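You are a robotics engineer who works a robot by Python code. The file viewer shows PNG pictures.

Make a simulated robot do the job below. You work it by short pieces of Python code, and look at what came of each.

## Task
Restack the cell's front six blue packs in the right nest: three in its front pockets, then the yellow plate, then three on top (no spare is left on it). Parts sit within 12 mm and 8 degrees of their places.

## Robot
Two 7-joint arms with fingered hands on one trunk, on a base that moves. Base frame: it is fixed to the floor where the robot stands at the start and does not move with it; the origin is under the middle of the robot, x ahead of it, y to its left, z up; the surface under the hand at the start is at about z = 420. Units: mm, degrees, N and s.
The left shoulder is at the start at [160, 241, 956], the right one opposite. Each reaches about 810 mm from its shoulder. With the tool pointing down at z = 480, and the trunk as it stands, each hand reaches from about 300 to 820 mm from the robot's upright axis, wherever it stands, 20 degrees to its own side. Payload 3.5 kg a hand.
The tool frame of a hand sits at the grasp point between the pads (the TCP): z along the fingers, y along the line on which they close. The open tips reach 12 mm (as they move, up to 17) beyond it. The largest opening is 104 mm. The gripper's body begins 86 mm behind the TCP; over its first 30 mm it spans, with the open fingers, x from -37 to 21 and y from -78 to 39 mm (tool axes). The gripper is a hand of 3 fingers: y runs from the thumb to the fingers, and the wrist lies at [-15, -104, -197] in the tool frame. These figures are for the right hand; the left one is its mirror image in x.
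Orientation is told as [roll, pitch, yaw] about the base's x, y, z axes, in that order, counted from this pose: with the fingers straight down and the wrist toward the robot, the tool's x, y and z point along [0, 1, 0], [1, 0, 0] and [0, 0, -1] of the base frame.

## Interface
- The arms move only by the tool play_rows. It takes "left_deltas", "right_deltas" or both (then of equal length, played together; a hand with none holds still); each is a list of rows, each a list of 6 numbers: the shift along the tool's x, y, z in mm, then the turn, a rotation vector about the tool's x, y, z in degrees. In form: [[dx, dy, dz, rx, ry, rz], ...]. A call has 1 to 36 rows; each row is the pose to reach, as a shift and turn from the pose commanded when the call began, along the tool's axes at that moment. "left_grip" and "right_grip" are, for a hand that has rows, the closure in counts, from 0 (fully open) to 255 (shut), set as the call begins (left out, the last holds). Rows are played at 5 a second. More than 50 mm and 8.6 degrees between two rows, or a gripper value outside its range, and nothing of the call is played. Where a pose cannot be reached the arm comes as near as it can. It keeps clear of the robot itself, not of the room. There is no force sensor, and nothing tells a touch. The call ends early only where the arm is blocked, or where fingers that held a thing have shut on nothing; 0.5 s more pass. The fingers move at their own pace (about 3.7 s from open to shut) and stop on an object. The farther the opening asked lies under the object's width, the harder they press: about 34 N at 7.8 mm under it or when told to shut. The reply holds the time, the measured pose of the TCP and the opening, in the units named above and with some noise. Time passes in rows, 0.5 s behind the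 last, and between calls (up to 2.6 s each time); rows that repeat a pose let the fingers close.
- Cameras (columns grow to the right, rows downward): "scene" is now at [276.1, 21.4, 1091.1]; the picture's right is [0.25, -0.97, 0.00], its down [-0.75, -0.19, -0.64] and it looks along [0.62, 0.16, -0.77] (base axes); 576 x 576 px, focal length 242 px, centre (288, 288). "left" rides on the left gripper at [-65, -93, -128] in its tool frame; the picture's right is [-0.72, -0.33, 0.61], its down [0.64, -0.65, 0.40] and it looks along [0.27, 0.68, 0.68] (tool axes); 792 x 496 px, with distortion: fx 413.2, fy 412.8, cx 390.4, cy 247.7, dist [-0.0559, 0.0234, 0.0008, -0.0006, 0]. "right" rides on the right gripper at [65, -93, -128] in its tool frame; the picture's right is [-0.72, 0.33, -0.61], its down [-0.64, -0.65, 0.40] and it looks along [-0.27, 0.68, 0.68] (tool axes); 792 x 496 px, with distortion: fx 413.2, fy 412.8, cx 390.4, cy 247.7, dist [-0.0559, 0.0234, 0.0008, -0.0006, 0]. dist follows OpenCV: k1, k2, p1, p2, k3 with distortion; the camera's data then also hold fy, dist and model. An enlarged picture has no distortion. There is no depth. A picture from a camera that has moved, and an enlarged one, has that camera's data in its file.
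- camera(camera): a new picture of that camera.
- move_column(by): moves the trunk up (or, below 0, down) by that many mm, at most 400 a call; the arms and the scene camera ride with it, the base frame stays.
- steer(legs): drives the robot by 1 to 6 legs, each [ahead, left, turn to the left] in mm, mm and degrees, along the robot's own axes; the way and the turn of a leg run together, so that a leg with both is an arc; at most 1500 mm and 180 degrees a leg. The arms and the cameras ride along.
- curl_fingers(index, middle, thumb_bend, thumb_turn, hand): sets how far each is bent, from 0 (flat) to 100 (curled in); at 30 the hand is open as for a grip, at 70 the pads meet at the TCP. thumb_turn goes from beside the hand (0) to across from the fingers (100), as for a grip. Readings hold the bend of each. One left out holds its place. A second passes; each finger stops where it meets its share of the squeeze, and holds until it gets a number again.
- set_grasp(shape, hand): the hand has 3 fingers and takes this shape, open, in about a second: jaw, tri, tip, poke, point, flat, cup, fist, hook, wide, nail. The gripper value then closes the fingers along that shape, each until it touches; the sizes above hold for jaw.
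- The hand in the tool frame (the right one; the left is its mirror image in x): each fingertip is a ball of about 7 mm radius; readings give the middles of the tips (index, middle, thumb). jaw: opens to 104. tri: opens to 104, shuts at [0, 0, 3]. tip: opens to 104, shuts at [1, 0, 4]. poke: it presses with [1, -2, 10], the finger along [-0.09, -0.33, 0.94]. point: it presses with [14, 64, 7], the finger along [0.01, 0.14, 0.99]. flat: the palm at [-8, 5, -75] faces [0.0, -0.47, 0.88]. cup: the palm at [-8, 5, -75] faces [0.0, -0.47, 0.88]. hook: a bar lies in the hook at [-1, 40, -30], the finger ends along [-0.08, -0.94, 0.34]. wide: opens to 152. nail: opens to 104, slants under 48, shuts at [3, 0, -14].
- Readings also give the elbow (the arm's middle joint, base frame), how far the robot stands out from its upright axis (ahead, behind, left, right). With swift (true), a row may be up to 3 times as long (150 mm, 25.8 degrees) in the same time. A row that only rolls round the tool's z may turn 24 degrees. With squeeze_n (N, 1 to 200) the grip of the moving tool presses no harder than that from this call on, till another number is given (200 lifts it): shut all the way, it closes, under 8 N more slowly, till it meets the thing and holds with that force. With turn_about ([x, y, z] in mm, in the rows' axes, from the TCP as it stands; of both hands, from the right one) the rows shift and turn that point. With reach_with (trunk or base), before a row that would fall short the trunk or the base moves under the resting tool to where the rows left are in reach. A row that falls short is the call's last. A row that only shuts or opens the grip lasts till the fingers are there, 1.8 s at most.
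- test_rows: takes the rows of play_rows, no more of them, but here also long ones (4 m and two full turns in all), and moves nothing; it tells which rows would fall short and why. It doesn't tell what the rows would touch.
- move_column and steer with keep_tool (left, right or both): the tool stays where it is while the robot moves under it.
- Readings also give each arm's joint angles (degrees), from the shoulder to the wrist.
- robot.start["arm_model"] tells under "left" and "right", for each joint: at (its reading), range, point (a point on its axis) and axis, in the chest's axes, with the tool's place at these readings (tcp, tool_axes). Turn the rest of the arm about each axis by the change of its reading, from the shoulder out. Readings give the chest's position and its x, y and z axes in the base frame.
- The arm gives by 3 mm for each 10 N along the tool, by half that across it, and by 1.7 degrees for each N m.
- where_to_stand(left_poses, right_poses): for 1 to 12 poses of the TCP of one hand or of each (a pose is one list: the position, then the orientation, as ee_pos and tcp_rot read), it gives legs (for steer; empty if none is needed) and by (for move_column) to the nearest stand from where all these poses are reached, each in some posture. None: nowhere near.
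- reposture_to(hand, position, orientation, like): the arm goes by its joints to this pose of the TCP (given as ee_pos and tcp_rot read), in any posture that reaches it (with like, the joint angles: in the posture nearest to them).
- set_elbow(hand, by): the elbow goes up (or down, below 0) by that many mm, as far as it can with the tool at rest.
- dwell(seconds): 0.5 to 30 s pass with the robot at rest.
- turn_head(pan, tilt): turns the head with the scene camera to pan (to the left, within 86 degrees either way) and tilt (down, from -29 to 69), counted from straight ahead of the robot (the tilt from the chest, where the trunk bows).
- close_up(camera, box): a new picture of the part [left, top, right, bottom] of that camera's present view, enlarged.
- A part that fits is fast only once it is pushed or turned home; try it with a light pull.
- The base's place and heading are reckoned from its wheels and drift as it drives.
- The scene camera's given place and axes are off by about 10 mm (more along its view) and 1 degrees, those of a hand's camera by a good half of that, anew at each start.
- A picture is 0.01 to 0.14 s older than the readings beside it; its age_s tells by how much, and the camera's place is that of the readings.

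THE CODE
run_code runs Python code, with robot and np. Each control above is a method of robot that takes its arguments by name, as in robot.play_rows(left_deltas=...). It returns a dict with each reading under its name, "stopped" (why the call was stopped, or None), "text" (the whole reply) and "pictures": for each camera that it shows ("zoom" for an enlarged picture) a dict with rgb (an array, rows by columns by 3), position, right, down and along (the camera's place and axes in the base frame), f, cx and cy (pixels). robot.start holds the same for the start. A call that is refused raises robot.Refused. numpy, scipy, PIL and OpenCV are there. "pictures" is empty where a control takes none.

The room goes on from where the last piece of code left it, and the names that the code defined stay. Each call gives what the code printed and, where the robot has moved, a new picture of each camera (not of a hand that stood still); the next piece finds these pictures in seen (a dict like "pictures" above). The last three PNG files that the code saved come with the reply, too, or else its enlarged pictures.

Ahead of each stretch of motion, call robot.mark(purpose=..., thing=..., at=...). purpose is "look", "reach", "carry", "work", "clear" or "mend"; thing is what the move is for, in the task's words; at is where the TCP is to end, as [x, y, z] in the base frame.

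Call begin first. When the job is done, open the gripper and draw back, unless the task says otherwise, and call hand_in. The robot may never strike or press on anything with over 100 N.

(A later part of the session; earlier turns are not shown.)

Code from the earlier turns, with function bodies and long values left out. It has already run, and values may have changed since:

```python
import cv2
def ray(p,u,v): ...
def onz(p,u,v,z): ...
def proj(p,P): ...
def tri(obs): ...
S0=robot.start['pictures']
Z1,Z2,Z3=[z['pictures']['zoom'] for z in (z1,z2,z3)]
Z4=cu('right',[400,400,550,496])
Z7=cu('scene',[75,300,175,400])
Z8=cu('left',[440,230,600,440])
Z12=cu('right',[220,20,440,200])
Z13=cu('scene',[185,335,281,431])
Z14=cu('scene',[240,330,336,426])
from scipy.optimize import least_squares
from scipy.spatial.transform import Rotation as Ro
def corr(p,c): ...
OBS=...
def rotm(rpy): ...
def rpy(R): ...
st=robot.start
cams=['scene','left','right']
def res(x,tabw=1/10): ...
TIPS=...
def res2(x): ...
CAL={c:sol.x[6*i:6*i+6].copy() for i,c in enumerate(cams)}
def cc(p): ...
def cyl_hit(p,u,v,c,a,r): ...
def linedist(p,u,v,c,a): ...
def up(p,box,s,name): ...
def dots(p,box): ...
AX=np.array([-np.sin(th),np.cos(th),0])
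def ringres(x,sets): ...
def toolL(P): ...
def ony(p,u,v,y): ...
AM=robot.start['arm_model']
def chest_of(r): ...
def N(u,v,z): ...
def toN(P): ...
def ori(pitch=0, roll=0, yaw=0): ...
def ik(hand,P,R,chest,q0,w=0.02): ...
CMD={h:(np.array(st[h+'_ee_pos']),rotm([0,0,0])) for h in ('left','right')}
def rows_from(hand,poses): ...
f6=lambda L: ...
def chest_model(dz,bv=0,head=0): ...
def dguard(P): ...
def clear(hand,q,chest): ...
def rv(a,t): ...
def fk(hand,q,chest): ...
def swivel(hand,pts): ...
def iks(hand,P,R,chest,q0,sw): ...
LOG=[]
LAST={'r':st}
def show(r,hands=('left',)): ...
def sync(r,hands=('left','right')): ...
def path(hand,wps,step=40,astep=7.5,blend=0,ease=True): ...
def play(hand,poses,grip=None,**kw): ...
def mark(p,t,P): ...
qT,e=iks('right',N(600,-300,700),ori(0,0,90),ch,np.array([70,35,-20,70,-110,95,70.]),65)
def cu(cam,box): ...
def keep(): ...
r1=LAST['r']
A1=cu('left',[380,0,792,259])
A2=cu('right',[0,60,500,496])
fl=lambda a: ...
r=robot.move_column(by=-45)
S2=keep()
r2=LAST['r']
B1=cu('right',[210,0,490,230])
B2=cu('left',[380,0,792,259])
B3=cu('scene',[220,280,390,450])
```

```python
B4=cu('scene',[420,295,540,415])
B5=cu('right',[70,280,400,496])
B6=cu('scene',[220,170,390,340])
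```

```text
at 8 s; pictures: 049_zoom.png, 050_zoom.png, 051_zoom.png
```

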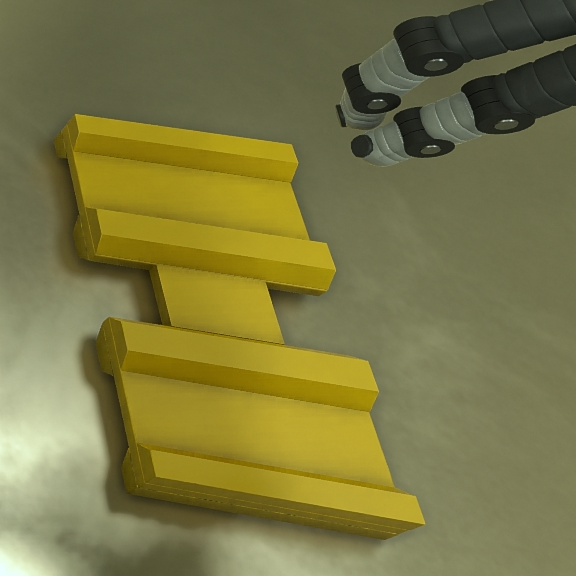

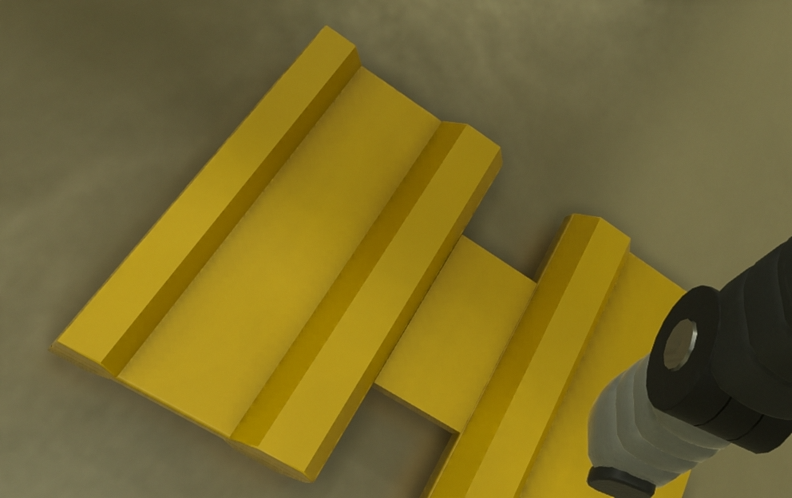

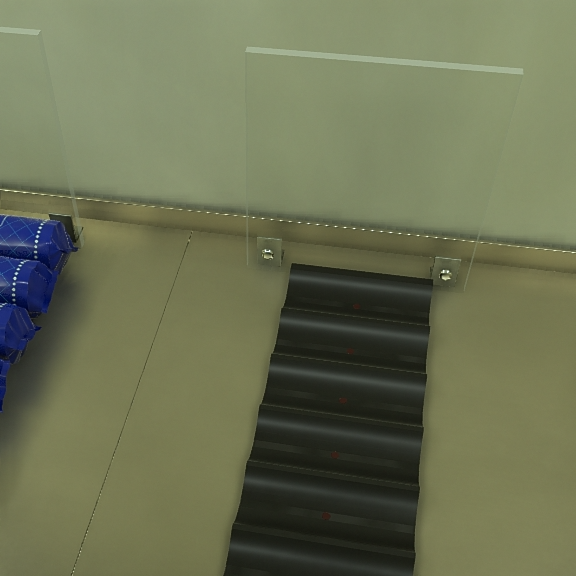

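```python
def add(k,*o): OBS.setdefault(k,[]).extend(o)
del OBS['p5'];OBS['p2']=[(Z4,254,222)]
add('seam_far',(A1,298,167),(A2,345,32),(B2,281,137),(B6,191,231))
add('screwRL',(A1,437,70),(A2,397,86),(B2,424,31),(B6,268,255))
add('screwRR',(Z12,532.5,434.5),(A2,497,175),(B6,446,275))
add('nestRL',(A1,476,49),(A2,409,104),(B6,291,264))
add('dot1',(B1,333,213),(B3,292,375))
add('dot2',(B1,409,286),(B3,306,288),(A2,276,454))
add('dot3',(B1,481,355),(B3,317,211),(A2,316.5,380))
add('dot4',(B1,548,420),(B3,327,143),(A2,349,320))
add('dot5',(B3,336,82),(A2,375,268))
add('dot6',(B3,343,28),(A1,716,12))
add('gRrear_tr',(A2,640,95),(B6,523,71))
add('gLrear_tr',(A1,31,64),(B6,40,33))
add('pA',(B4,155,477),(B5,326,26),(Z3,197,474))
add('pB',(B4,425,525),(B5,55,342),(Z3,478,520))
add('pC',(B4,127,350),(B5,466,123),(Z3,181,339))
add('pD',(B4,379,392),(B5,258,448),(Z3,446,381))
add('p1',(B4,101,234),(B5,599,218))
add('p2',(B4,96,208),(B5,630,238))
add('p3',(B4,158,265),(B5,537,283))
add('p4',(B4,266,282),(B5,460,433))
add('pE',(B4,335,270),(Z4,554,447))
add('pF',(B4,298,164),(Z4,575,209))
add('pG',(B4,293,145),(Z4,578,171))
add('brR1',(B1,131,186),(B3,429,535),(Z14,407,542))
add('brR2',(B1,159,166),(B3,388,528),(Z14,344,531))
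add('gRtl_far',(B3,32,260),(Z13,64,60));add('gRtr_far',(B3,553,358),(Z14,497,230))
add('gRtl_near',(B3,25,278),(Z13,52,87));add('gRtr_near',(B3,555,380),(Z14,495,263))
add('ridge2R',(B1,416,369),(B3,410,255));add('ridge2L',(B1,493,256),(B3,217,225))
add('ridge3R',(B1,494,443),(B3,415,180));add('ridge3L',(B1,557,320),(B3,233,153))
def vid(p): return (p['cam'],)+tuple((np.array(p['position'])/8).round())
def run_ba(OBS,TIPS,extra,CAL0):
    names=[k for k in OBS if len(OBS[k])>1]
    views=[]
    def vi(p):
        for i,(c,pos,al) in enumerate(views):
            if c==p['cam'] and np.linalg.norm(pos-p['position'])<3 and np.linalg.norm(al-p['along'])<.02: return i
        views.append((p['cam'],np.array(p['position']),np.array(p['along'])));return len(views)-1
    pics={}
    for j,k in enumerate(names):
        for p,u,v in OBS[k]: pics.setdefault(id(p),[p,vi(p),[],[]]);pics[id(p)][2].append(j);pics[id(p)][3].append((u,v))
    startv={vi(S0[c]) for c in cams};nv=len(views)
    def un(x): return {c:x[6*i:6*i+6] for i,c in enumerate(cams)},x[18:21],x[21:21+6*nv].reshape(nv,6),x[21+6*nv:].reshape(-1,3)
    def f(x,rep=False):
        C,b,V,P=un(x);r=[];Rb=rv([0,0,1],np.radians(b[2]))
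        for p,i,js,uv in pics.values():
            X=P[js]
            if i in startv: X=X@Rb.T+[b[0],b[1],0]
            e=np.atleast_2d(proj(corr(p,C[p['cam']]+V[i]),X))-uv
            if rep:
                for j,ee in zip(js,e):
                    if np.abs(ee).max()>2.5: print('  big',names[j],p['cam'],i,ee)
            r.append(e.ravel()/(1.2 if p['f']>600 else .8))
        r+=[C['scene']/[6,6,10,.6,.6,.6],C['left']/[3.5,3.5,5,.35,.35,.35],C['right']/[3.5,3.5,5,.35,.35,.35],b/[2,2,.3],(V/[.4,.4,.4,.08,.08,.08]).ravel()]
        for p,X,u,v in TIPS: r.append((proj(corr(p,C[p['cam']]),X)-[u,v])/5)
        r.append(np.array(extra(dict(zip(names,P)))))
        return np.concatenate(r)
    x0=np.concatenate([CAL0[c] for c in cams]+[np.zeros(3+6*nv)]+[tri([(cc(p),u,v) for p,u,v in OBS[k]])[0] for k in names])
    s=least_squares(f,x0,loss='soft_l1',f_scale=2,max_nfev=40);f(s.x,True)
    C,b,V,P=un(s.x);print('cost',s.cost,'base',b);print(C)
    cov=np.linalg.inv(s.jac.T@s.jac);sd=np.sqrt(np.diag(cov))
    return {k:v.copy() for k,v in C.items()},dict(zip(names,P)),dict(zip(names,sd[21+6*nv:].reshape(-1,3)))
def extra(P):
    r=[]
    for k in ['gRbl','gLbr']: r.append((P[k][2]-P['seam_far'][2])/0.7)
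    for i in range(2,7): r.append((P['dot%d'%i][2]-P['dot1'][2])/0.3)
    for i in range(2,6): r+=list((P['dot%d'%(i+1)]+P['dot%d'%(i-1)]-2*P['dot%d'%i])/0.3)
    r+=list((P['gLtr_near']-P['gLbr'])[:2]/0.7);r+=list((P['gRtl_near']-P['gRbl'])[:2]/0.7)
    for k in ['gLtr_near','gRrear_tr','gLrear_tr','gLrear_tl','gRtl_far','gRtr_far','gRtl_near','gRtr_near']: r.append((P[k][2]-P['gLtr_far'][2])/.7)
    for k in ['pB','pC','pD','p1','p2','pE','pF','pG']: r.append((P[k][2]-P['pA'][2])/.4)
    return r
CAL,PT,SD=run_ba(OBS,TIPS,extra,CAL)
for k in PT: print(k,toN(PT[k]).round(1),SD[k].round(1))
```

```text
big seam_far scene 2 [-0.4   2.52]
  big dot6 left 3 [105.02  27.92]
  big gLtr_near scene 2 [-0.08 -3.08]
  big pA scene 2 [ 0.01 -2.54]
  big p2 right 1 [ 0.87 -7.89]
  big p2 scene 6 [1.33 4.88]
  big pE scene 6 [ 0.06 -5.36]
  big p2 right 7 [-4.33 -1.78]
cost 316.56884706708956 base [ 0.07 -0.66 -0.11]
{'scene': array([  2.84,   1.45, -20.34,  -0.47,  -0.73,   0.97]), 'left': array([ 3.84,  2.7 , -5.18,  0.36, -0.2 ,  0.14]), 'right': array([ -4.  ,  -6.07, -10.2 ,  -0.6 ,  -0.26,   0.2 ])}
seam_far [1042.6  300.7  420.7] [2.  1.  1.9]
screwRL [988.4 200.3 446.2] [2.  0.9 2. ]
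nestRL [983.1 172.4 441.6] [2.1 0.9 2.1]
dot1 [476.5  95.1 424.3] [0.7 1.  1.7]
dot2 [543.8  94.7 424.3] [0.7 0.8 1.7]
dot3 [611.1  94.3 424.3] [0.7 0.8 1.7]
dot4 [678.5  94.  424.3] [0.8 0.8 1.7]
dot5 [746.   93.8 424.3] [0.9 0.8 1.8]
dot6 [813.6  93.5 424.3] [1.1 0.8 1.8]
gRbl [421.6 225.2 420.8] [0.9 1.1 1.9]
gLbr [422.3 424.  420.6] [1.1 1.2 1.9]
gLtr_far [430.5 423.1 678.9] [1.2 1.2 1.5]
gLtr_near [422.  424.1 679.3] [1.1 1.2 1.5]
brA [394.3 460.4 420.7] [1.2 1.5 2.6]
brB [394.8 435.2 417.3] [1.1 1.4 2.5]
brC [420.4 460.4 459.7] [1.2 1.5 2.4]
p1 [ 657.5 -243.3  448.5] [0.8 0.8 1.7]
p2 [ 671.1 -243.3  448.4] [1.1 0.9 1.7]
p3 [ 649.7 -275.1  438.5] [0.9 0.9 1.7]
p4 [ 650.2 -331.3  438.2] [0.9 0.9 1.8]
gRrear_tr [996.  -18.9 678.8] [2.7 1.2 1.6]
gLrear_tr [995.9 421.7 678.8] [2.4 1.2 1.6]
gLrear_tl [995.7 665.8 678.9] [3.2 2.5 1.6]
screwRR [990.6   4.  444.4] [6.7 1.6 5.7]
pA [ 526.2 -243.9  448.4] [0.9 0.9 1.7]
pB [ 527.1 -363.9  448.4] [1.  0.9 1.7]
pC [ 590.1 -243.1  448.4] [0.9 0.9 1.7]
pD [ 591.4 -363.2  448.5] [1.  0.9 1.7]
pE [ 662.  -363.9  448.3] [1.  1.1 1.7]
pF [ 726.7 -363.1  448.4] [1.1 1.2 1.7]
pG [ 738.2 -363.2  448.4] [1.1 1.2 1.7]
brR1 [394.   -8.6 420.1] [0.9 1.1 1.8]
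brR2 [393.1  18.2 420.6] [0.9 1.1 1.9]
gRtl_far [431.6 225.5 678.9] [1.  1.2 1.7]
gRtr_far [431.5 -18.7 679. ] [1.  1.2 1.6]
gRtl_near [422.2 225.3 679.1] [0.9 1.1 1.6]
gRtr_near [421.8 -19.1 679. ] [1.  1.2 1.6]
ridge2R [577.7  17.5 440.5] [0.9 1.2 2. ]
ridge2L [576.1 172.2 439.3] [1.  1.4 2.2]
ridge3R [645.4  17.2 439.4] [1.  1.2 2.1]
ridge3L [643.6 172.2 439.5] [1.2 1.4 2.3]
at 8 s; pictures: none, as the robot has not moved
```

```python
OBS['dot6']=[o for o in OBS['dot6'] if o[0] is not A1]
OBS['p2']=[o for o in OBS['p2'] if o[0] is not Z4]
OBS['pE']=[(B4,335,266),(Z4,554,447)]
CAL,PT,SD=run_ba(OBS,TIPS,extra,CAL)
for k in ['dot1','dot3','gLtr_far','gRtl_far','ridge2R','pA','pB','pG','p3','p4']: print(k,toN(PT[k]).round(1))
def zoom_at(cam,S,P,half=45):
    u,v=proj(cc(S[cam]),P);W,H=(576,576) if cam=='scene' else (792,496)
    hx,hy=(max(half,48),max(half,48)) if cam=='scene' else (half*1.6,half)
    u=np.clip(u,hx,W-hx);v=np.clip(v,hy,H-hy)
    return cu(cam,[int(u-hx),int(v-hy),int(u+hx),int(v+hy)])
def blobs(p):
    im=p['rgb'].astype(float);g=cv2.GaussianBlur(im[...,0],(0,0),0.7)
    m=(g>(70 if p['cam']=='scene' else 80)).astype(np.uint8);n,l,s,c=cv2.connectedComponentsWithStats(m);out=[]
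    for i in range(1,n):
        w,h,a=s[i,2:5]
        if 5<a<900 and a>0.6*w*h and max(w,h)<2.0*min(w,h): out.append(c[i])
    return np.array(out)
def ring_pts(p,c,tol=5,r=30.4):
    q=cc(p);out=[]
    for u,v in blobs(p):
        o,d=ray(q,u,v)
        if linedist(q,u,v,c,AX)>r-1: continue
        X=cyl_hit(q,u,v,c,AX,r)
        if abs((X-c)@AX)<tol and X[2]>c[2]+3: out.append((u,v,(X-c)@AX))
    if not out: return []
    out=np.array(out);out=out[abs(out[:,2]-np.median(out[:,2]))<1.5]
    return [tuple(o[:2]) for o in out]
RP_={}
for k in range(1,8):
    for e,vv in (('r',440),('l',626)):
        c=N(476.6+67.4*(k-1),vv,456)
        RP_[k,e]=[zoom_at('scene',S2,c)]+([zoom_at('left',S2,c,60)] if k>1 else [])+([zoom_at('right',S2,c,42)] if e=='r' else [])
def fit_ring(k,e,pics,fixr=None):
    c=N(476.6+67.4*(k-1),440 if e=='r' else 626,456)
    sets=[(cc(p),ring_pts(p,c,9)) for p in pics]
    def f(x):
        r=list(ringres(x,sets));r.append((x[3]-30.4)/(0.05 if fixr else 3));r.append((x[2]-456)/10);return r
    s=least_squares(f,list(c)+[30.4],loss='cauchy',f_scale=.4)
    return toN(s.x[:3]).round(1),round(s.x[3],1),[len(a[1]) for a in sets],round(float(np.median(abs(s.fun))),2)
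for k in range(1,8): print(k,fit_ring(k,'r',RP_[k,'r']+([Z8,Z7] if k<3 else [])),fit_ring(k,'l',RP_[k,'l'],1))
```

```text
big gLtr_near scene 2 [ 0.07 -3.12]
  big pA scene 2 [-0.05 -2.63]
cost 69.16730021117891 base [ 0.59 -0.95 -0.09]
{'scene': array([  2.86,   1.95, -20.33,  -0.4 ,  -0.75,   0.98]), 'left': array([ 4.01,  2.26, -4.86,  0.32, -0.24,  0.02]), 'right': array([ -3.87,  -5.41, -10.38,  -0.5 ,  -0.25,   0.25])}
dot1 [476.4  95.4 425.1]
dot3 [610.9  94.7 425.1]
gLtr_far [430.1 423.  679.1]
gRtl_far [431.3 225.5 679.1]
ridge2R [577.6  17.9 441. ]
pA [ 526.3 -243.6  448.2]
pB [ 527.2 -363.7  448.2]
pG [ 738.1 -362.9  448.2]
p3 [ 649.6 -274.8  438.3]
p4 [ 650.2 -331.1  438. ]
1 (array([476.3, 443.1, 459.7]), np.float64(30.6), [11, 3, 8, 7], 0.39) (array([449.7, 676.5, 456. ]), np.float64(30.4), [3], 0.09)
2 (array([544.8, 440.3, 456. ]), np.float64(30.6), [9, 10, 2, 8, 8], 0.43) (array([543.5, 629.1, 456.1]), np.float64(30.4), [9, 0], 0.1)
3 (array([607.8, 440.7, 462.3]), np.float64(28.6), [7, 9, 4], 1.77) (array([609. , 628.9, 458.4]), np.float64(30.4), [9, 5], 0.26)
4 (array([677.1, 446.2, 457.2]), np.float64(31.1), [8, 10, 3], 0.35) (array([678.4, 633.7, 456.2]), np.float64(30.4), [0, 6], 0.13)
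5 (array([746.2, 443.2, 458.2]), np.float64(30.7), [11, 9, 5], 3.77) (array([742.9, 631. , 459.9]), np.float64(30.4), [6, 6], 0.14)
6 (array([810.8, 442.1, 456.7]), np.float64(31.7), [8, 8, 3], 0.23) (array([808.4, 627.8, 459.9]), np.float64(30.4), [9, 5], 0.16)
7 (array([878.8, 444.8, 456.6]), np.float64(29.7), [8, 8, 5], 0.26) (array([878.9, 649.2, 455.8]), np.float64(30.4), [5, 8], 6.25)
at 8 s; pictures: 082_zoom.png, 083_zoom.png, 084_zoom.png
```

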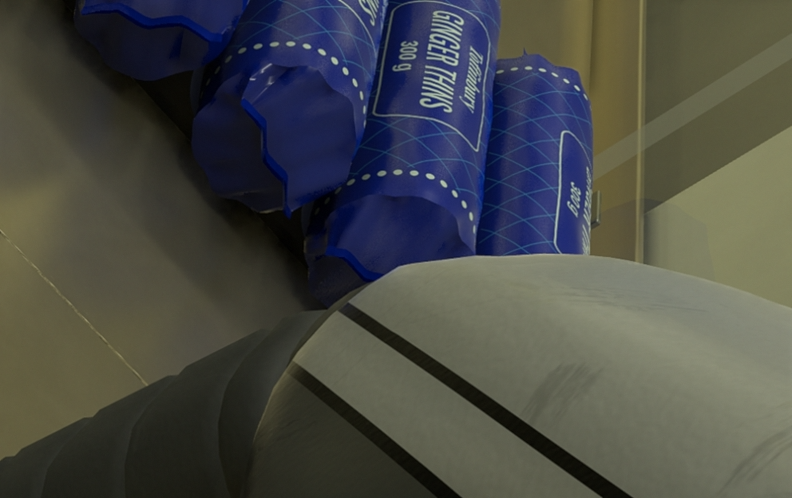

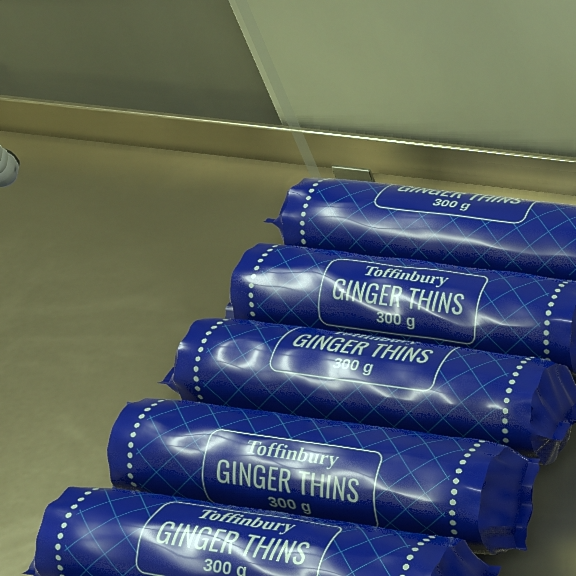

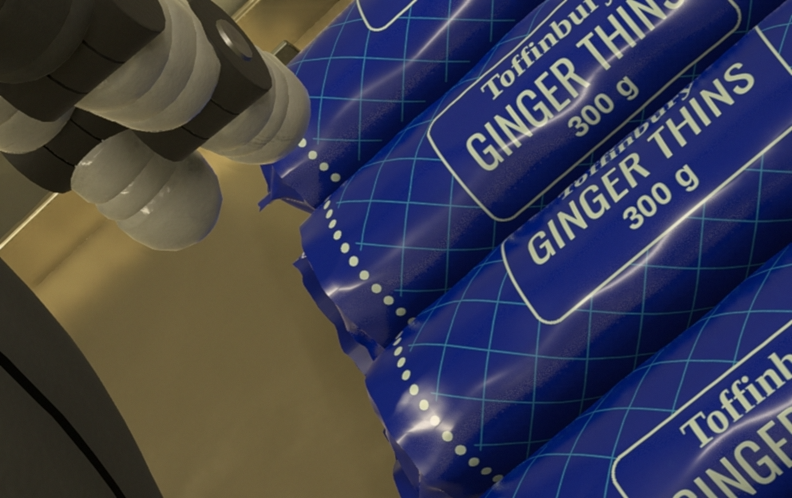

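```python
ch=chest_of(r2)
def G(u,v,z,th,ro=0,d=19):
    R=ori(th,ro);return N(u,v,z)-R@[0,0,d],R
plan={'p5':G(745,537,457.5,0,0,25),'p6':G(811,535,457.5,-16,12),'p4':G(678,540,457.5,18),'p3':G(610,535,457.5,20),'p2':G(544,535,457.5,22),'p1':G(476.3,537,457.5,30,0,20),
'n1':G(476.5,95,457.5,34,0,25),'n2':G(543.7,95,457.5,22),'n3':G(611,95,457.5,22)}
for k,(P,R) in plan.items():
    for sw in (50,70,90,110):
        q,e=iks('left',P,R,ch,np.array([70,50,-60,70,70,-50,30.]),sw);print(k,sw,q.round(),round(e,1),list(clear('left',q,ch).values()))
    print(robot.test_rows(left_deltas=rows_from('left',[(P+[0,0,100],R),(P,R)]))['text'].split('\n')[0])
```

```text
p5 50 [ 66.  39. -24.  48.  51. -46. -11.] 0.0 [-15, 167, 189, 205]
p5 70 [ 72.  45. -46.  48.  65. -39.  -5.] 0.0 [9, 169, 189, 205]
p5 90 [ 81.  49. -72.  48.  79. -31.  -0.] 0.0 [35, 170, 189, 205]
p5 110 [ 93.  50. -99.  48.  97. -22.   1.] 0.0 [63, 169, 189, 205]
every row is in reach
p6 50 [ 68.  32. -30.  39.  30. -22.   3.] 0.0 [-28, 180, 221, 227]
p6 70 [ 73.  37. -51.  39.  32. -18.  21.] 0.0 [-7, 178, 221, 227]
p6 90 [ 80.  40. -75.  39.  29. -14.  42.] 0.0 [17, 175, 221, 227]
p6 110 [ 89.  40. -99.  39.  20. -11.  71.] 0.0 [43, 173, 221, 227]
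every row is in reach
p4 50 [ 67.  39. -24.  48.  48. -65.  -9.] 0.0 [-6, 173, 176, 195]
p4 70 [ 73.  46. -47.  48.  64. -58.  -3.] 0.0 [19, 174, 176, 195]
p4 90 [ 83.  50. -72.  48.  80. -50.  -0.] 0.0 [46, 175, 176, 195]
p4 110 [  96.   50. -100.   48.   98.  -42.    0.] 0.0 [74, 175, 176, 195]
every row is in reach
p3 50 [ 48.  43. -10.  72.  44. -74.  -2.] 0.0 [-30, 115, 114, 133]
p3 70 [ 54.  54. -31.  72.  57. -65.   6.] 0.0 [-3, 114, 114, 133]
p3 90 [ 69.  62. -61.  72.  70. -54.  12.] 0.0 [25, 113, 114, 133]
p3 110 [ 94.  64. -99.  72.  83. -42.  16.] 0.0 [53, 112, 114, 133]
every row is in reach
p2 50 [ 32.  43.   3.  88.  43. -80.  -1.] 0.0 [-35, 58, 54, 74]
p2 70 [ 34.  56. -14.  88.  54. -69.   9.] 0.0 [-15, 56, 54, 74]
p2 90 [ 47.  68. -41.  88.  65. -57.  17.] 0.0 [5, 54, 54, 74]
p2 110 [ 85.  74. -92.  88.  74. -43.  24.] 0.0 [25, 53, 54, 74]
every row is in reach
p1 50 [ 23.  42.  10.  95.  42. -89.  -1.] 0.0 [-33, 25, 13, 32]
p1 70 [ 22.  56.  -3.  95.  54. -78.   9.] 0.0 [-19, 24, 13, 32]
p1 90 [ 29.  70. -24.  95.  65. -65.  17.] 0.0 [-6, 22, 13, 32]
p1 110 [ 72.  79. -80.  95.  74. -51.  24.] 0.0 [7, 20, 13, 32]
every row is in reach
n1 50 [ 67.  15. -68.  93.  40. -95.  69.] 0.0 [-8, 32, 28, 47]
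n1 70 [ 82.  18. -86.  93.  53. -84.  79.] 0.0 [22, 31, 28, 47]
n1 90 [  96.   16. -105.   93.   65.  -71.   87.] 0.0 [42, 31, 28, 47]
n1 110 [ 109.   11. -122.   93.   75.  -57.   93.] 0.0 [48, 31, 28, 47]
every row is in reach
n2 50 [ 68.  14. -67.  90.  29. -89.  66.] 0.0 [-1, 44, 53, 72]
n2 70 [ 82.  17. -85.  90.  42. -81.  78.] 0.0 [27, 44, 53, 72]
n2 90 [  96.   16. -104.   90.   53.  -70.   88.] 0.0 [52, 43, 53, 72]
n2 110 [ 109.   11. -122.   90.   63.  -58.   97.] 0.0 [57, 43, 53, 72]
every row is in reach
n3 50 [ 74.   8. -63.  72.  31. -83.  56.] 0.0 [28, 112, 120, 140]
n3 70 [ 85.  12. -82.  72.  46. -75.  66.] 0.0 [55, 111, 120, 140]
n3 90 [  96.   11. -101.   72.   59.  -65.   74.] 0.0 [87, 111, 120, 140]
n3 110 [ 107.    7. -119.   72.   72.  -54.   80.] 0.0 [107, 110, 120, 140]
every row is in reach
at 8 s; pictures: scene
```

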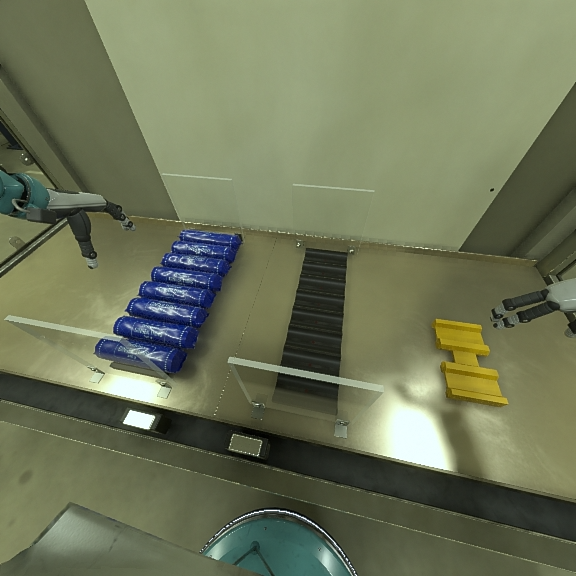

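```python
mark('reach','fifth blue pack',N(745,535,483))
r=play('left',path('left',[(N(690,534,680),ori(0)),(N(745,535,555),ori(0))],blend=1.5),grip=126)
```

```text
t 10.3 stopped None base [-3.6, 93.3, 0.4] chest [158.3, 92.0, 919.5]
left uvz [743.  535.8 554.1] rot [-0.1, 0.1, 3.0] w 51.7 q [-57.8, 128.5, 41.2, 62.3, 112.1, -16.6, 7.9] sw 132 {'fore': 138, 'wrist': 178, 'cam': 188, 'hand': 205}
   bend [50.0, 50.0, 50.0, 100.0] tips [[-5.8, 32.9, 4.0], [10.6, 32.3, 4.2], [0.1, -34.4, 3.3]]
at 10 s; pictures: scene, left
```

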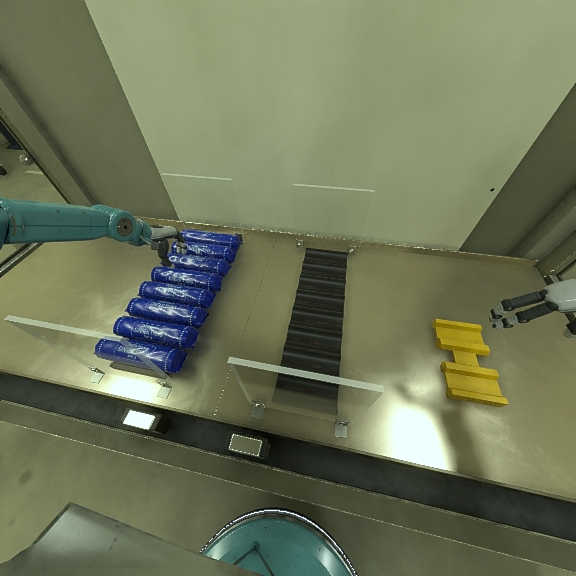

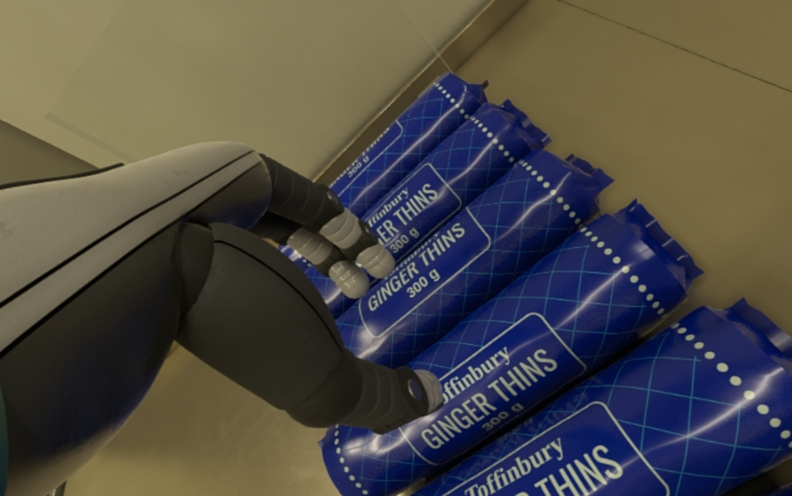

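```python
S3=keep();r3=LAST['r']
C1=cu('scene',[110,195,206,291])
C2=cu('left',[260,180,500,450])
C3=cu('left',[400,120,792,440])
P,R=plan['n1']
print(robot.test_rows(left_deltas=rows_from('left',[(N(745,535,479),ori(0)),(N(740,535,560),ori(0)),(N(690,400,570),ori(10)),(N(620,250,570),ori(20)),(N(540,95,560),R),(P,R)]))['text'])
```

```text
left hand would fall short: row 1, 5, 6 (row 1: joint 1, 5 at its end (1 is at the shoulder); short by 11.0 mm and 0.0 degrees; another posture of the arm reaches the last pose; with reach_with the robot looks for a place from which the rows are in reach)
left fingertips at the last pose, as now bent (base frame): [[510.0, 114.0, 457.0], [509.0, 131.0, 457.0], [455.0, 117.0, 496.0]]
at 10 s; pictures: scene, 097_zoom.png, 098_zoom.png, 099_zoom.png
```

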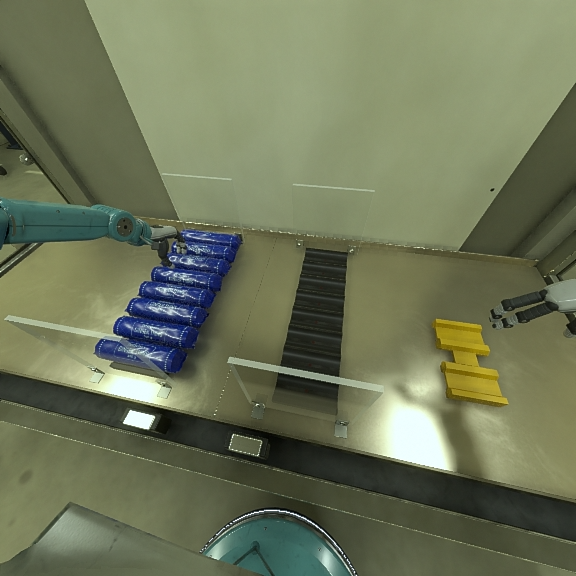

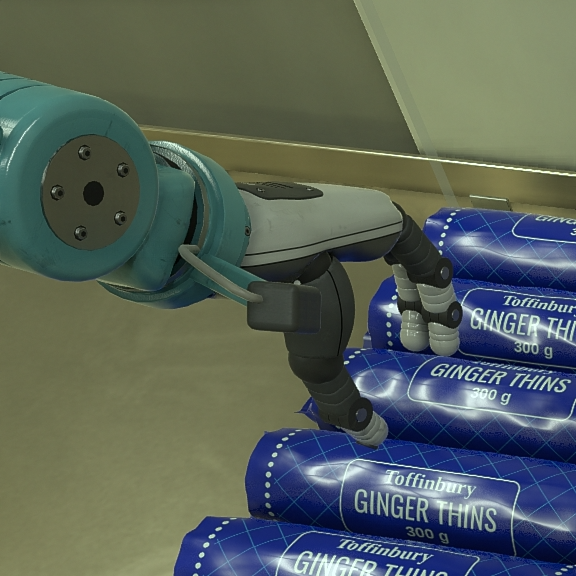

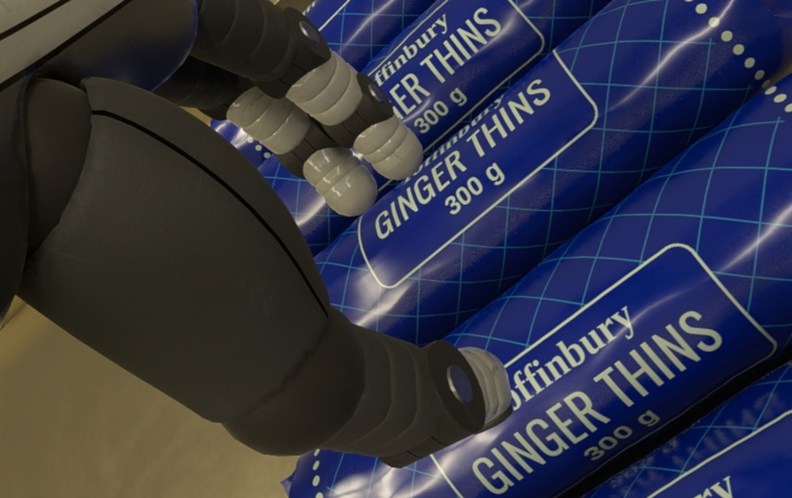

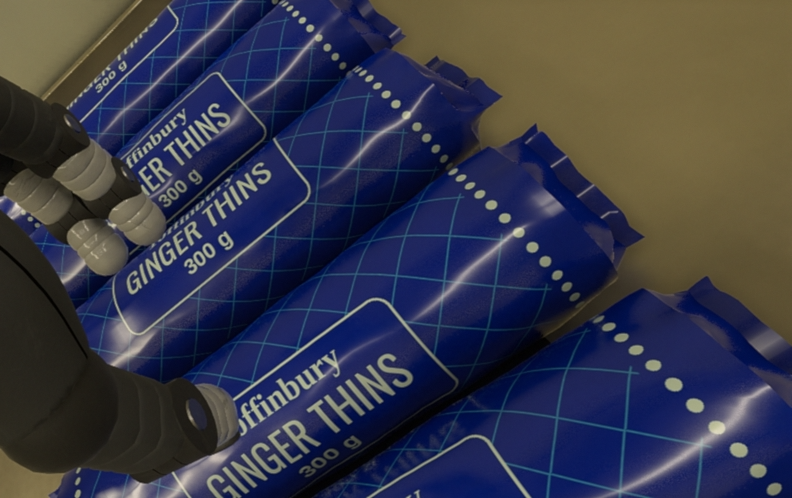

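```python
def jac(hand,q,ch):
    P,R,pts,axs=fk(hand,q,ch)
    return P,R,np.vstack([np.cross(axs,P-pts).T/1000,axs.T]),pts
def sim(hand,q,ch,poses,W=np.ones(7),k=0,qr=None,sub=4):
    q=np.array(q,float);out=[];lo,hi=np.array(AM[hand]['range']).T
    for Pt,Rt_ in poses:
        for i in range(sub+2):
            P,R,J,pts=jac(hand,q,ch)
            e=np.concatenate([(Pt-P)/1000,Ro.from_matrix(Rt_@R.T).as_rotvec()])/max(1,sub-i)
            Jp=np.diag(W)@J.T@np.linalg.inv(J@np.diag(W)@J.T+1e-6*np.eye(6))
            dq=np.degrees(Jp@e)
            if k: dq+=k*(np.eye(7)-Jp@J)@(qr-q)
            q=np.clip(q+dq,lo,hi)
        out.append(q.copy())
    return out
def path_from(p0,wps,**kw):
    old=CMD['left'];CMD['left']=p0;p=path('left',wps,**kw);CMD['left']=old;return p
pose_of=lambda r,h='left':(np.array(r[h+'_ee_pos']),rotm(r[h+'_tcp_rot']))
DATA=[(LOG[0],path_from(pose_of(LOG[0]),[(N(421,528,740),ori(0,0,-2)),(N(600,532,775),ori(0))],blend=1),r1),
      (r2,path_from(pose_of(r2),[(N(690,534,680),ori(0)),(N(745,535,555),ori(0))],blend=1.5),r3)]
lo,hi=np.array(AM['left']['range']).T
for a,p,b in DATA:
    print('obs',b['left_joint angles'])
    print('plain',sim('left',a['left_joint angles'],chest_of(a),p)[-1].round())
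    for k in (0.003,0.01,0.03):
        print('home',k,sim('left',a['left_joint angles'],chest_of(a),p,k=k,qr=np.array(st['left_joint angles']))[-1].round(),'mid',sim('left',a['left_joint angles'],chest_of(a),p,k=k,qr=(lo+hi)/2)[-1].round())
P3,R3=pose_of(r3)
for nm,a,b in [('PIP',(C1,447,272),(C2,309,31)),('DIP',(C1,456,315),(C2,378,91)),('tip',(C1,444,340),(C2,398,156)),('mtip',(C1,415,337),(C2,351,190)),('tIP',(C1,362,416),(C2,459,383)),('ttip',(C1,375,430),(C2,480,385))]:
    X,e=tri([(cc(a[0]),a[1],a[2]),(cc(b[0]),b[1],b[2])]);print(nm,(R3.T@(X-P3)).round(1),e)
for k in (4,5,6): print(k,fit_ring(k,'r',RP_[k,'r'][1:]+[C3]),fit_ring(k,'r',[C3],1))
```

```text
obs [-8.5, 93.8, 32.3, 106.4, 77.8, -55.7, 26.0]
plain [-12.  93.  36. 107.  78. -56.  26.]
home 0.003 [-12.  93.  37. 107.  78. -56.  26.] mid [ -7.  94.  31. 107.  78. -56.  26.]
home 0.01 [-14.  93.  38. 107.  78. -56.  26.] mid [  3.  95.  19. 107.  79. -54.  26.]
home 0.03 [-17.  93.  42. 107.  77. -57.  26.] mid [ 41.  79.  -5. 107.  70. -70.  21.]
obs [-57.8, 128.5, 41.2, 62.3, 112.1, -16.6, 7.9]
plain [-58. 129.  41.  62. 112. -17.   8.]
home 0.003 [-59. 128.  44.  62. 109. -18.   9.] mid [-58. 129.  42.  62. 111. -17.   8.]
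home 0.01 [-61. 127.  49.  62. 104. -20.  11.] mid [-59. 128.  43.  62. 110. -17.   9.]
home 0.03 [-66. 125.  60.  62.  96. -24.  13.] mid [-60. 128.  46.  62. 108. -18.  10.]
PIP [-18.7  44.3 -35. ] [0.0, 0.0]
DIP [-18.5  37.7 -12.9] [0.3, 0.3]
tip [-9.  32.1  1.8] [0.6, 0.6]
mtip [ 5.9 31.  -0.3] [0.3, 0.3]
tIP [ -8.  -37.6 -13.4] [1.1, 1.1]
ttip [ -3.6 -31.2   3.7] [0.6, 0.6]
4 (array([678.7, 443.8, 458.4]), np.float64(29.6), [10, 3, 9], 5.62) (array([678.2, 440.9, 456.6]), np.float64(30.4), [9], 5.77)
5 (array([742.8, 442.8, 460.7]), np.float64(26.9), [9, 5, 9], 5.23) (array([745.8, 440.1, 456.6]), np.float64(30.4), [9], 5.38)
6 (array([820. , 441.5, 448.5]), np.float64(30.4), [8, 3, 8], 0.3) (array([815.3, 442.3, 454.9]), np.float64(30.4), [8], 0.07)
at 10 s; pictures: none, as the robot has not moved
```

```python
q3=np.array(r3['left_joint angles']);ch=chest_of(r3)
for sw in (70,90,110):
    qt,e=iks('left',N(745,535,575),ori(0),ch,np.array([70,50,-60,70,70,-50,30.]),sw);print(sw,qt.round(),e)
    for t in np.linspace(0,1,7):
        q=q3+t*(qt-q3);print('   ',toN(fk('left',q,ch)[0]).round(),list(clear('left',q,ch).values()))
def rep(qs,ch,hand='left',every=3):
    for i,q in enumerate(qs):
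        if i%every==0 or i==len(qs)-1:
            P,R,pts,_=fk(hand,q,ch);print('  ',i,toN(P).round(),q.round(),'sw',round(swivel(hand,pts)),list(clear(hand,q,ch).values()))
for sw in (95,115):
    qt,e=iks('left',N(745,535,560),ori(0),ch,np.array([70,50,-60,70,70,-50,30.]),sw)
    p=path_from((N(745,535,560),ori(0)),[(N(745,535,479),ori(0)),(N(745,535,560),ori(0)),(N(690,380,570),ori(10)),(N(600,200,570),ori(25)),(N(500,95,550),plan['n1'][1]),plan['n1']])
    rep(sim('left',qt,ch,p),ch,every=2)
```

```text
70 [ 75.  54. -45.  65.  61. -51.   6.] 7.44607232660169e-12
    [743. 536. 554.] [138, 178, 188, 205]
    [703. 701. 654.] [173, 185, 176, 190]
    [619. 802. 680.] [169, 169, 137, 169]
    [560. 824. 634.] [135, 132, 87, 132]
    [569. 771. 565.] [70, 75, 61, 83]
    [644. 664. 533.] [35, 89, 116, 111]
    [745. 535. 575.] [57, 187, 191, 210]
90 [ 91.  59. -75.  65.  74. -41.  12.] 8.627518913025e-13
    [743. 536. 554.] [138, 178, 188, 205]
    [700. 710. 658.] [175, 184, 176, 189]
    [609. 813. 680.] [169, 166, 134, 166]
    [550. 827. 624.] [131, 124, 80, 126]
    [567. 762. 550.] [60, 61, 59, 74]
    [647. 650. 525.] [42, 88, 120, 113]
    [745. 535. 575.] [93, 186, 191, 210]
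110 [ 111.   58. -109.   65.   88.  -30.   15.] 2.7014479013994247e-13
    [743. 536. 554.] [138, 178, 188, 205]
    [690. 727. 662.] [173, 179, 172, 183]
    [585. 831. 670.] [163, 156, 120, 157]
    [528. 826. 592.] [112, 102, 56, 108]
    [563. 737. 514.] [30, 30, 55, 56]
    [652. 619. 504.] [38, 85, 124, 117]
    [745. 535. 575.] [126, 185, 191, 210]
   0 [745. 535. 540.] [ 92.  57. -83.  60.  78. -34.  11.] sw 96 [80, 175, 189, 205]
   2 [745. 535. 496.] [ 87.  52. -82.  52.  82. -29.   5.] sw 97 [54, 169, 189, 205]
   4 [740. 521. 561.] [ 94.  59. -84.  66.  74. -38.  17.] sw 95 [94, 178, 187, 205]
   6 [714. 447. 566.] [ 96.  58. -86.  81.  63. -48.  35.] sw 94 [101, 171, 177, 194]
   8 [687. 373. 570.] [ 98.  54. -86.  90.  59. -59.  47.] sw 91 [106, 167, 178, 183]
   10 [652. 303. 570.] [ 99.  48. -87.  96.  59. -68.  56.] sw 89 [107, 172, 146, 185]
   12 [616. 233. 570.] [ 99.  39. -88.  98.  62. -76.  65.] sw 86 [107, 146, 130, 149]
   14 [571. 170. 564.] [ 98.  31. -88.  99.  64. -82.  73.] sw 83 [100, 123, 101, 116]
   16 [518. 114. 554.] [ 96.  22. -89. 100.  65. -85.  82.] sw 80 [88, 90, 60, 73]
   18 [493.  95. 498.] [ 90.  18. -93.  96.  60. -81.  83.] sw 79 [47, 41, 31, 50]
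   19 [490.  95. 478.] [ 88.  18. -94.  94.  58. -79.  83.] sw 79 [35, 31, 28, 47]
   0 [745. 535. 540.] [ 109.   55. -115.   60.   94.  -24.   12.] sw 116 [111, 174, 189, 205]
   2 [745. 535. 496.] [ 101.   51. -111.   52.  101.  -20.    4.] sw 118 [82, 169, 189, 205]
   4 [740. 521. 561.] [ 114.   57. -118.   66.   88.  -27.   20.] sw 116 [126, 178, 187, 205]
   6 [714. 447. 566.] [ 119.   55. -121.   81.   73.  -35.   43.] sw 115 [139, 169, 177, 194]
   8 [687. 373. 570.] [ 121.   50. -121.   90.   68.  -44.   56.] sw 113 [149, 166, 178, 183]
   10 [652. 303. 570.] [ 122.   44. -120.   96.   70.  -52.   65.] sw 112 [155, 172, 146, 185]
   12 [616. 233. 570.] [ 121.   35. -118.   98.   74.  -58.   72.] sw 111 [159, 146, 130, 149]
   14 [571. 170. 564.] [ 119.   26. -117.   99.   78.  -62.   80.] sw 110 [135, 123, 101, 116]
   16 [518. 114. 554.] [ 117.   18. -115.  100.   80.  -65.   88.] sw 107 [107, 90, 60, 73]
   18 [493.  95. 498.] [ 110.   13. -118.   96.   75.  -61.   92.] sw 107 [58, 41, 31, 50]
   19 [490.  95. 478.] [ 107.   12. -119.   94.   73.  -60.   92.] sw 107 [47, 31, 28, 47]
at 10 s; pictures: none, as the robot has not moved
```

```python
HOV=N(745,535,580)
qH,e=iks('left',HOV,ori(0),ch,np.array([70,50,-60,70,70,-50,30.]),105);print(qH)
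for via in [(700,500,600),(680,480,620),(660,480,640),(640,500,660),(620,520,690),(640,440,640)]:
    qv=sim('left',q3,ch,path('left',[(N(*via),ori(0))]))[-1]
    a=N(*via);d=(HOV-a)/np.linalg.norm(HOV-a)
    Ps=np.array([fk('left',qv+t*(qH-qv),ch)[0] for t in np.linspace(0,1,15)])
    print(via,qv.round(),'dev',np.linalg.norm(np.cross(Ps-a,d),axis=1).max().round(),'len',np.linalg.norm(np.diff(Ps,axis=0),axis=1).sum().round(),'zmin',Ps[:,2].min().round(),'mid',toN(Ps[7]).round(),min(min(clear('left',qv+t*(qH-qv),ch).values()) for t in np.linspace(0,1,15)))
```

```text
[ 106.92   59.49 -101.63   65.24   84.65  -33.     14.52]
(700, 500, 600) [-32. 132.  13.  87.  75. -10.  59.] dev 314.0 len 754.0 zmin 519.0 mid [554. 774. 595.] 28
(680, 480, 620) [-27. 126.  16.  96.  64. -18.  65.] dev 264.0 len 643.0 zmin 525.0 mid [574. 728. 588.] 37
(660, 480, 640) [-18. 124.  12. 102.  64. -21.  64.] dev 228.0 len 560.0 zmin 530.0 mid [585. 695. 585.] 43
(640, 500, 660) [ -8. 120.   4. 106.  71. -22.  55.] dev 184.0 len 472.0 zmin 536.0 mid [594. 665. 582.] 48
(620, 520, 690) [  7. 115.  -4. 108.  80. -27.  40.] dev 131.0 len 375.0 zmin 546.0 mid [610. 625. 586.] 59
(640, 440, 640) [-18. 124.  14. 111.  52. -28.  78.] dev 211.0 len 544.0 zmin 533.0 mid [588. 672. 588.] 47
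at 10 s; pictures: none, as the robot has not moved
```

```python
mark('mend','arm posture for the fifth blue pack',N(745,535,585))
r=play('left',path('left',[(N(612,525,708),ori(0))],step=45))
HOV=N(745,535,585)
qH,e=iks('left',HOV,ori(0),ch,qH,108)
qv=np.array(r['left_joint angles']);rep([qv+t*(qH-qv) for t in np.linspace(0,1,7)],ch,every=1)
r=robot.reposture_to(hand='left',position=fl(HOV),orientation=fl(rpy(ori(0))),like=fl(qH));show(r)
CMD['left']=(HOV,ori(0))
```

```text
t 11.8 stopped None base [-3.6, 93.3, 0.4] chest [158.8, 91.5, 919.5]
left uvz [612.  523.6 707. ] rot [-0.1, -0.1, 3.0] w 52.0 q [15.5, 113.7, -8.4, 109.7, 83.5, -30.1, 36.1] sw 121 {'fore': 201, 'wrist': 190, 'cam': 156, 'hand': 162}
   bend [50.0, 50.0, 50.0, 100.0] tips [[-5.8, 32.9, 4.0], [10.6, 32.3, 4.2], [0.1, -34.4, 3.3]]
   0 [611. 525. 707.] [ 16. 114.  -8. 110.  84. -30.  36.] sw 121 [201, 190, 156, 162]
   1 [602. 592. 683.] [ 31. 105. -25. 102.  84. -30.  33.] sw 114 [168, 159, 136, 131]
   2 [600. 615. 637.] [ 47.  96. -41.  95.  85. -31.  29.] sw 109 [120, 115, 107, 97]
   3 [615. 604. 589.] [ 63.  87. -58.  88.  85. -31.  26.] sw 105 [78, 84, 95, 83]
   4 [648. 573. 558.] [ 79.  77. -74.  80.  86. -31.  22.] sw 102 [65, 91, 112, 108]
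   5 [692. 545. 553.] [ 95.  68. -91.  73.  86. -31.  18.] sw 103 [83, 132, 149, 156]
   6 [745. 535. 585.] [ 111.   59. -107.   66.   87.  -32.   15.] sw 108 [130, 189, 193, 212]
t 15.4 stopped None base [-3.6, 93.3, 0.4] chest [158.9, 91.5, 919.6]
left uvz [744.8 535.6 584.8] rot [0.0, 0.2, 3.1] w 52.0 q [113.2, 59.1, -111.0, 65.6, 89.0, -30.9, 14.8] sw 110 {'fore': 134, 'wrist': 191, 'cam': 194, 'hand': 212}
   bend [50.0, 50.0, 50.0, 100.0] tips [[-5.8, 32.9, 4.0], [10.6, 32.3, 4.2], [0.1, -34.4, 3.3]]
at 15 s; pictures: scene, left
```

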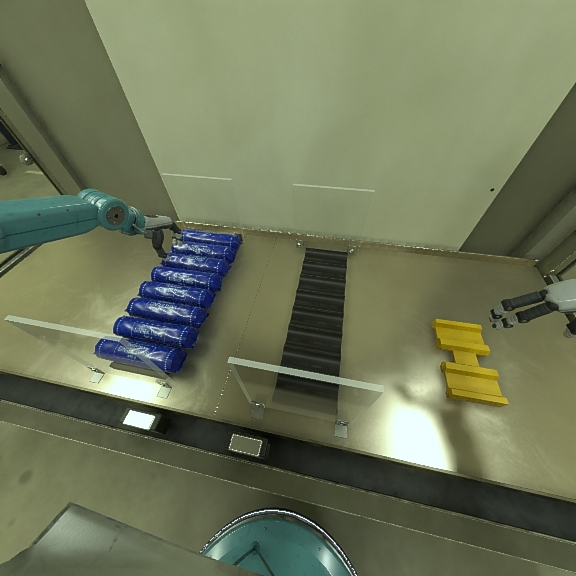

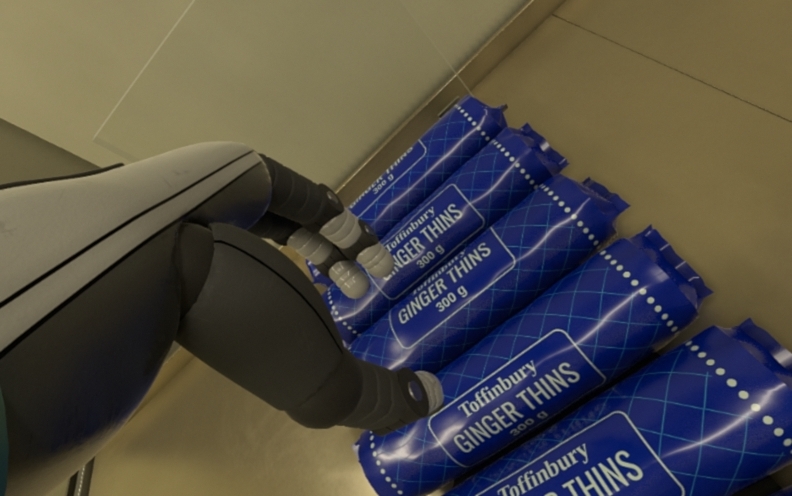

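```python
S4=keep();r4=LAST['r']
D0=cu('left',[400,120,792,440])
mark('reach','fifth blue pack',N(746,536,479))
r=play('left',path('left',[(N(746,536,495),ori(0))],step=30))
r5=r
D1=cu('left',[260,180,560,450])
D2=cu('left',[400,60,792,400])
D3=cu('scene',[130,215,226,311])
```

```text
t 16.8 stopped None base [-3.6, 93.3, 0.4] chest [158.8, 91.5, 919.6]
left uvz [745.6 536.1 495. ] rot [0.0, 0.2, 3.1] w 52.0 q [97.7, 51.1, -105.2, 51.1, 97.2, -22.0, 4.2] sw 113 {'fore': 77, 'wrist': 170, 'cam': 190, 'hand': 206}
   bend [50.0, 50.0, 50.0, 100.0] tips [[-5.8, 32.9, 4.0], [10.6, 32.3, 4.2], [0.1, -34.4, 3.3]]
at 17 s; pictures: scene, left, 107_zoom.png, 108_zoom.png, 109_zoom.png
```

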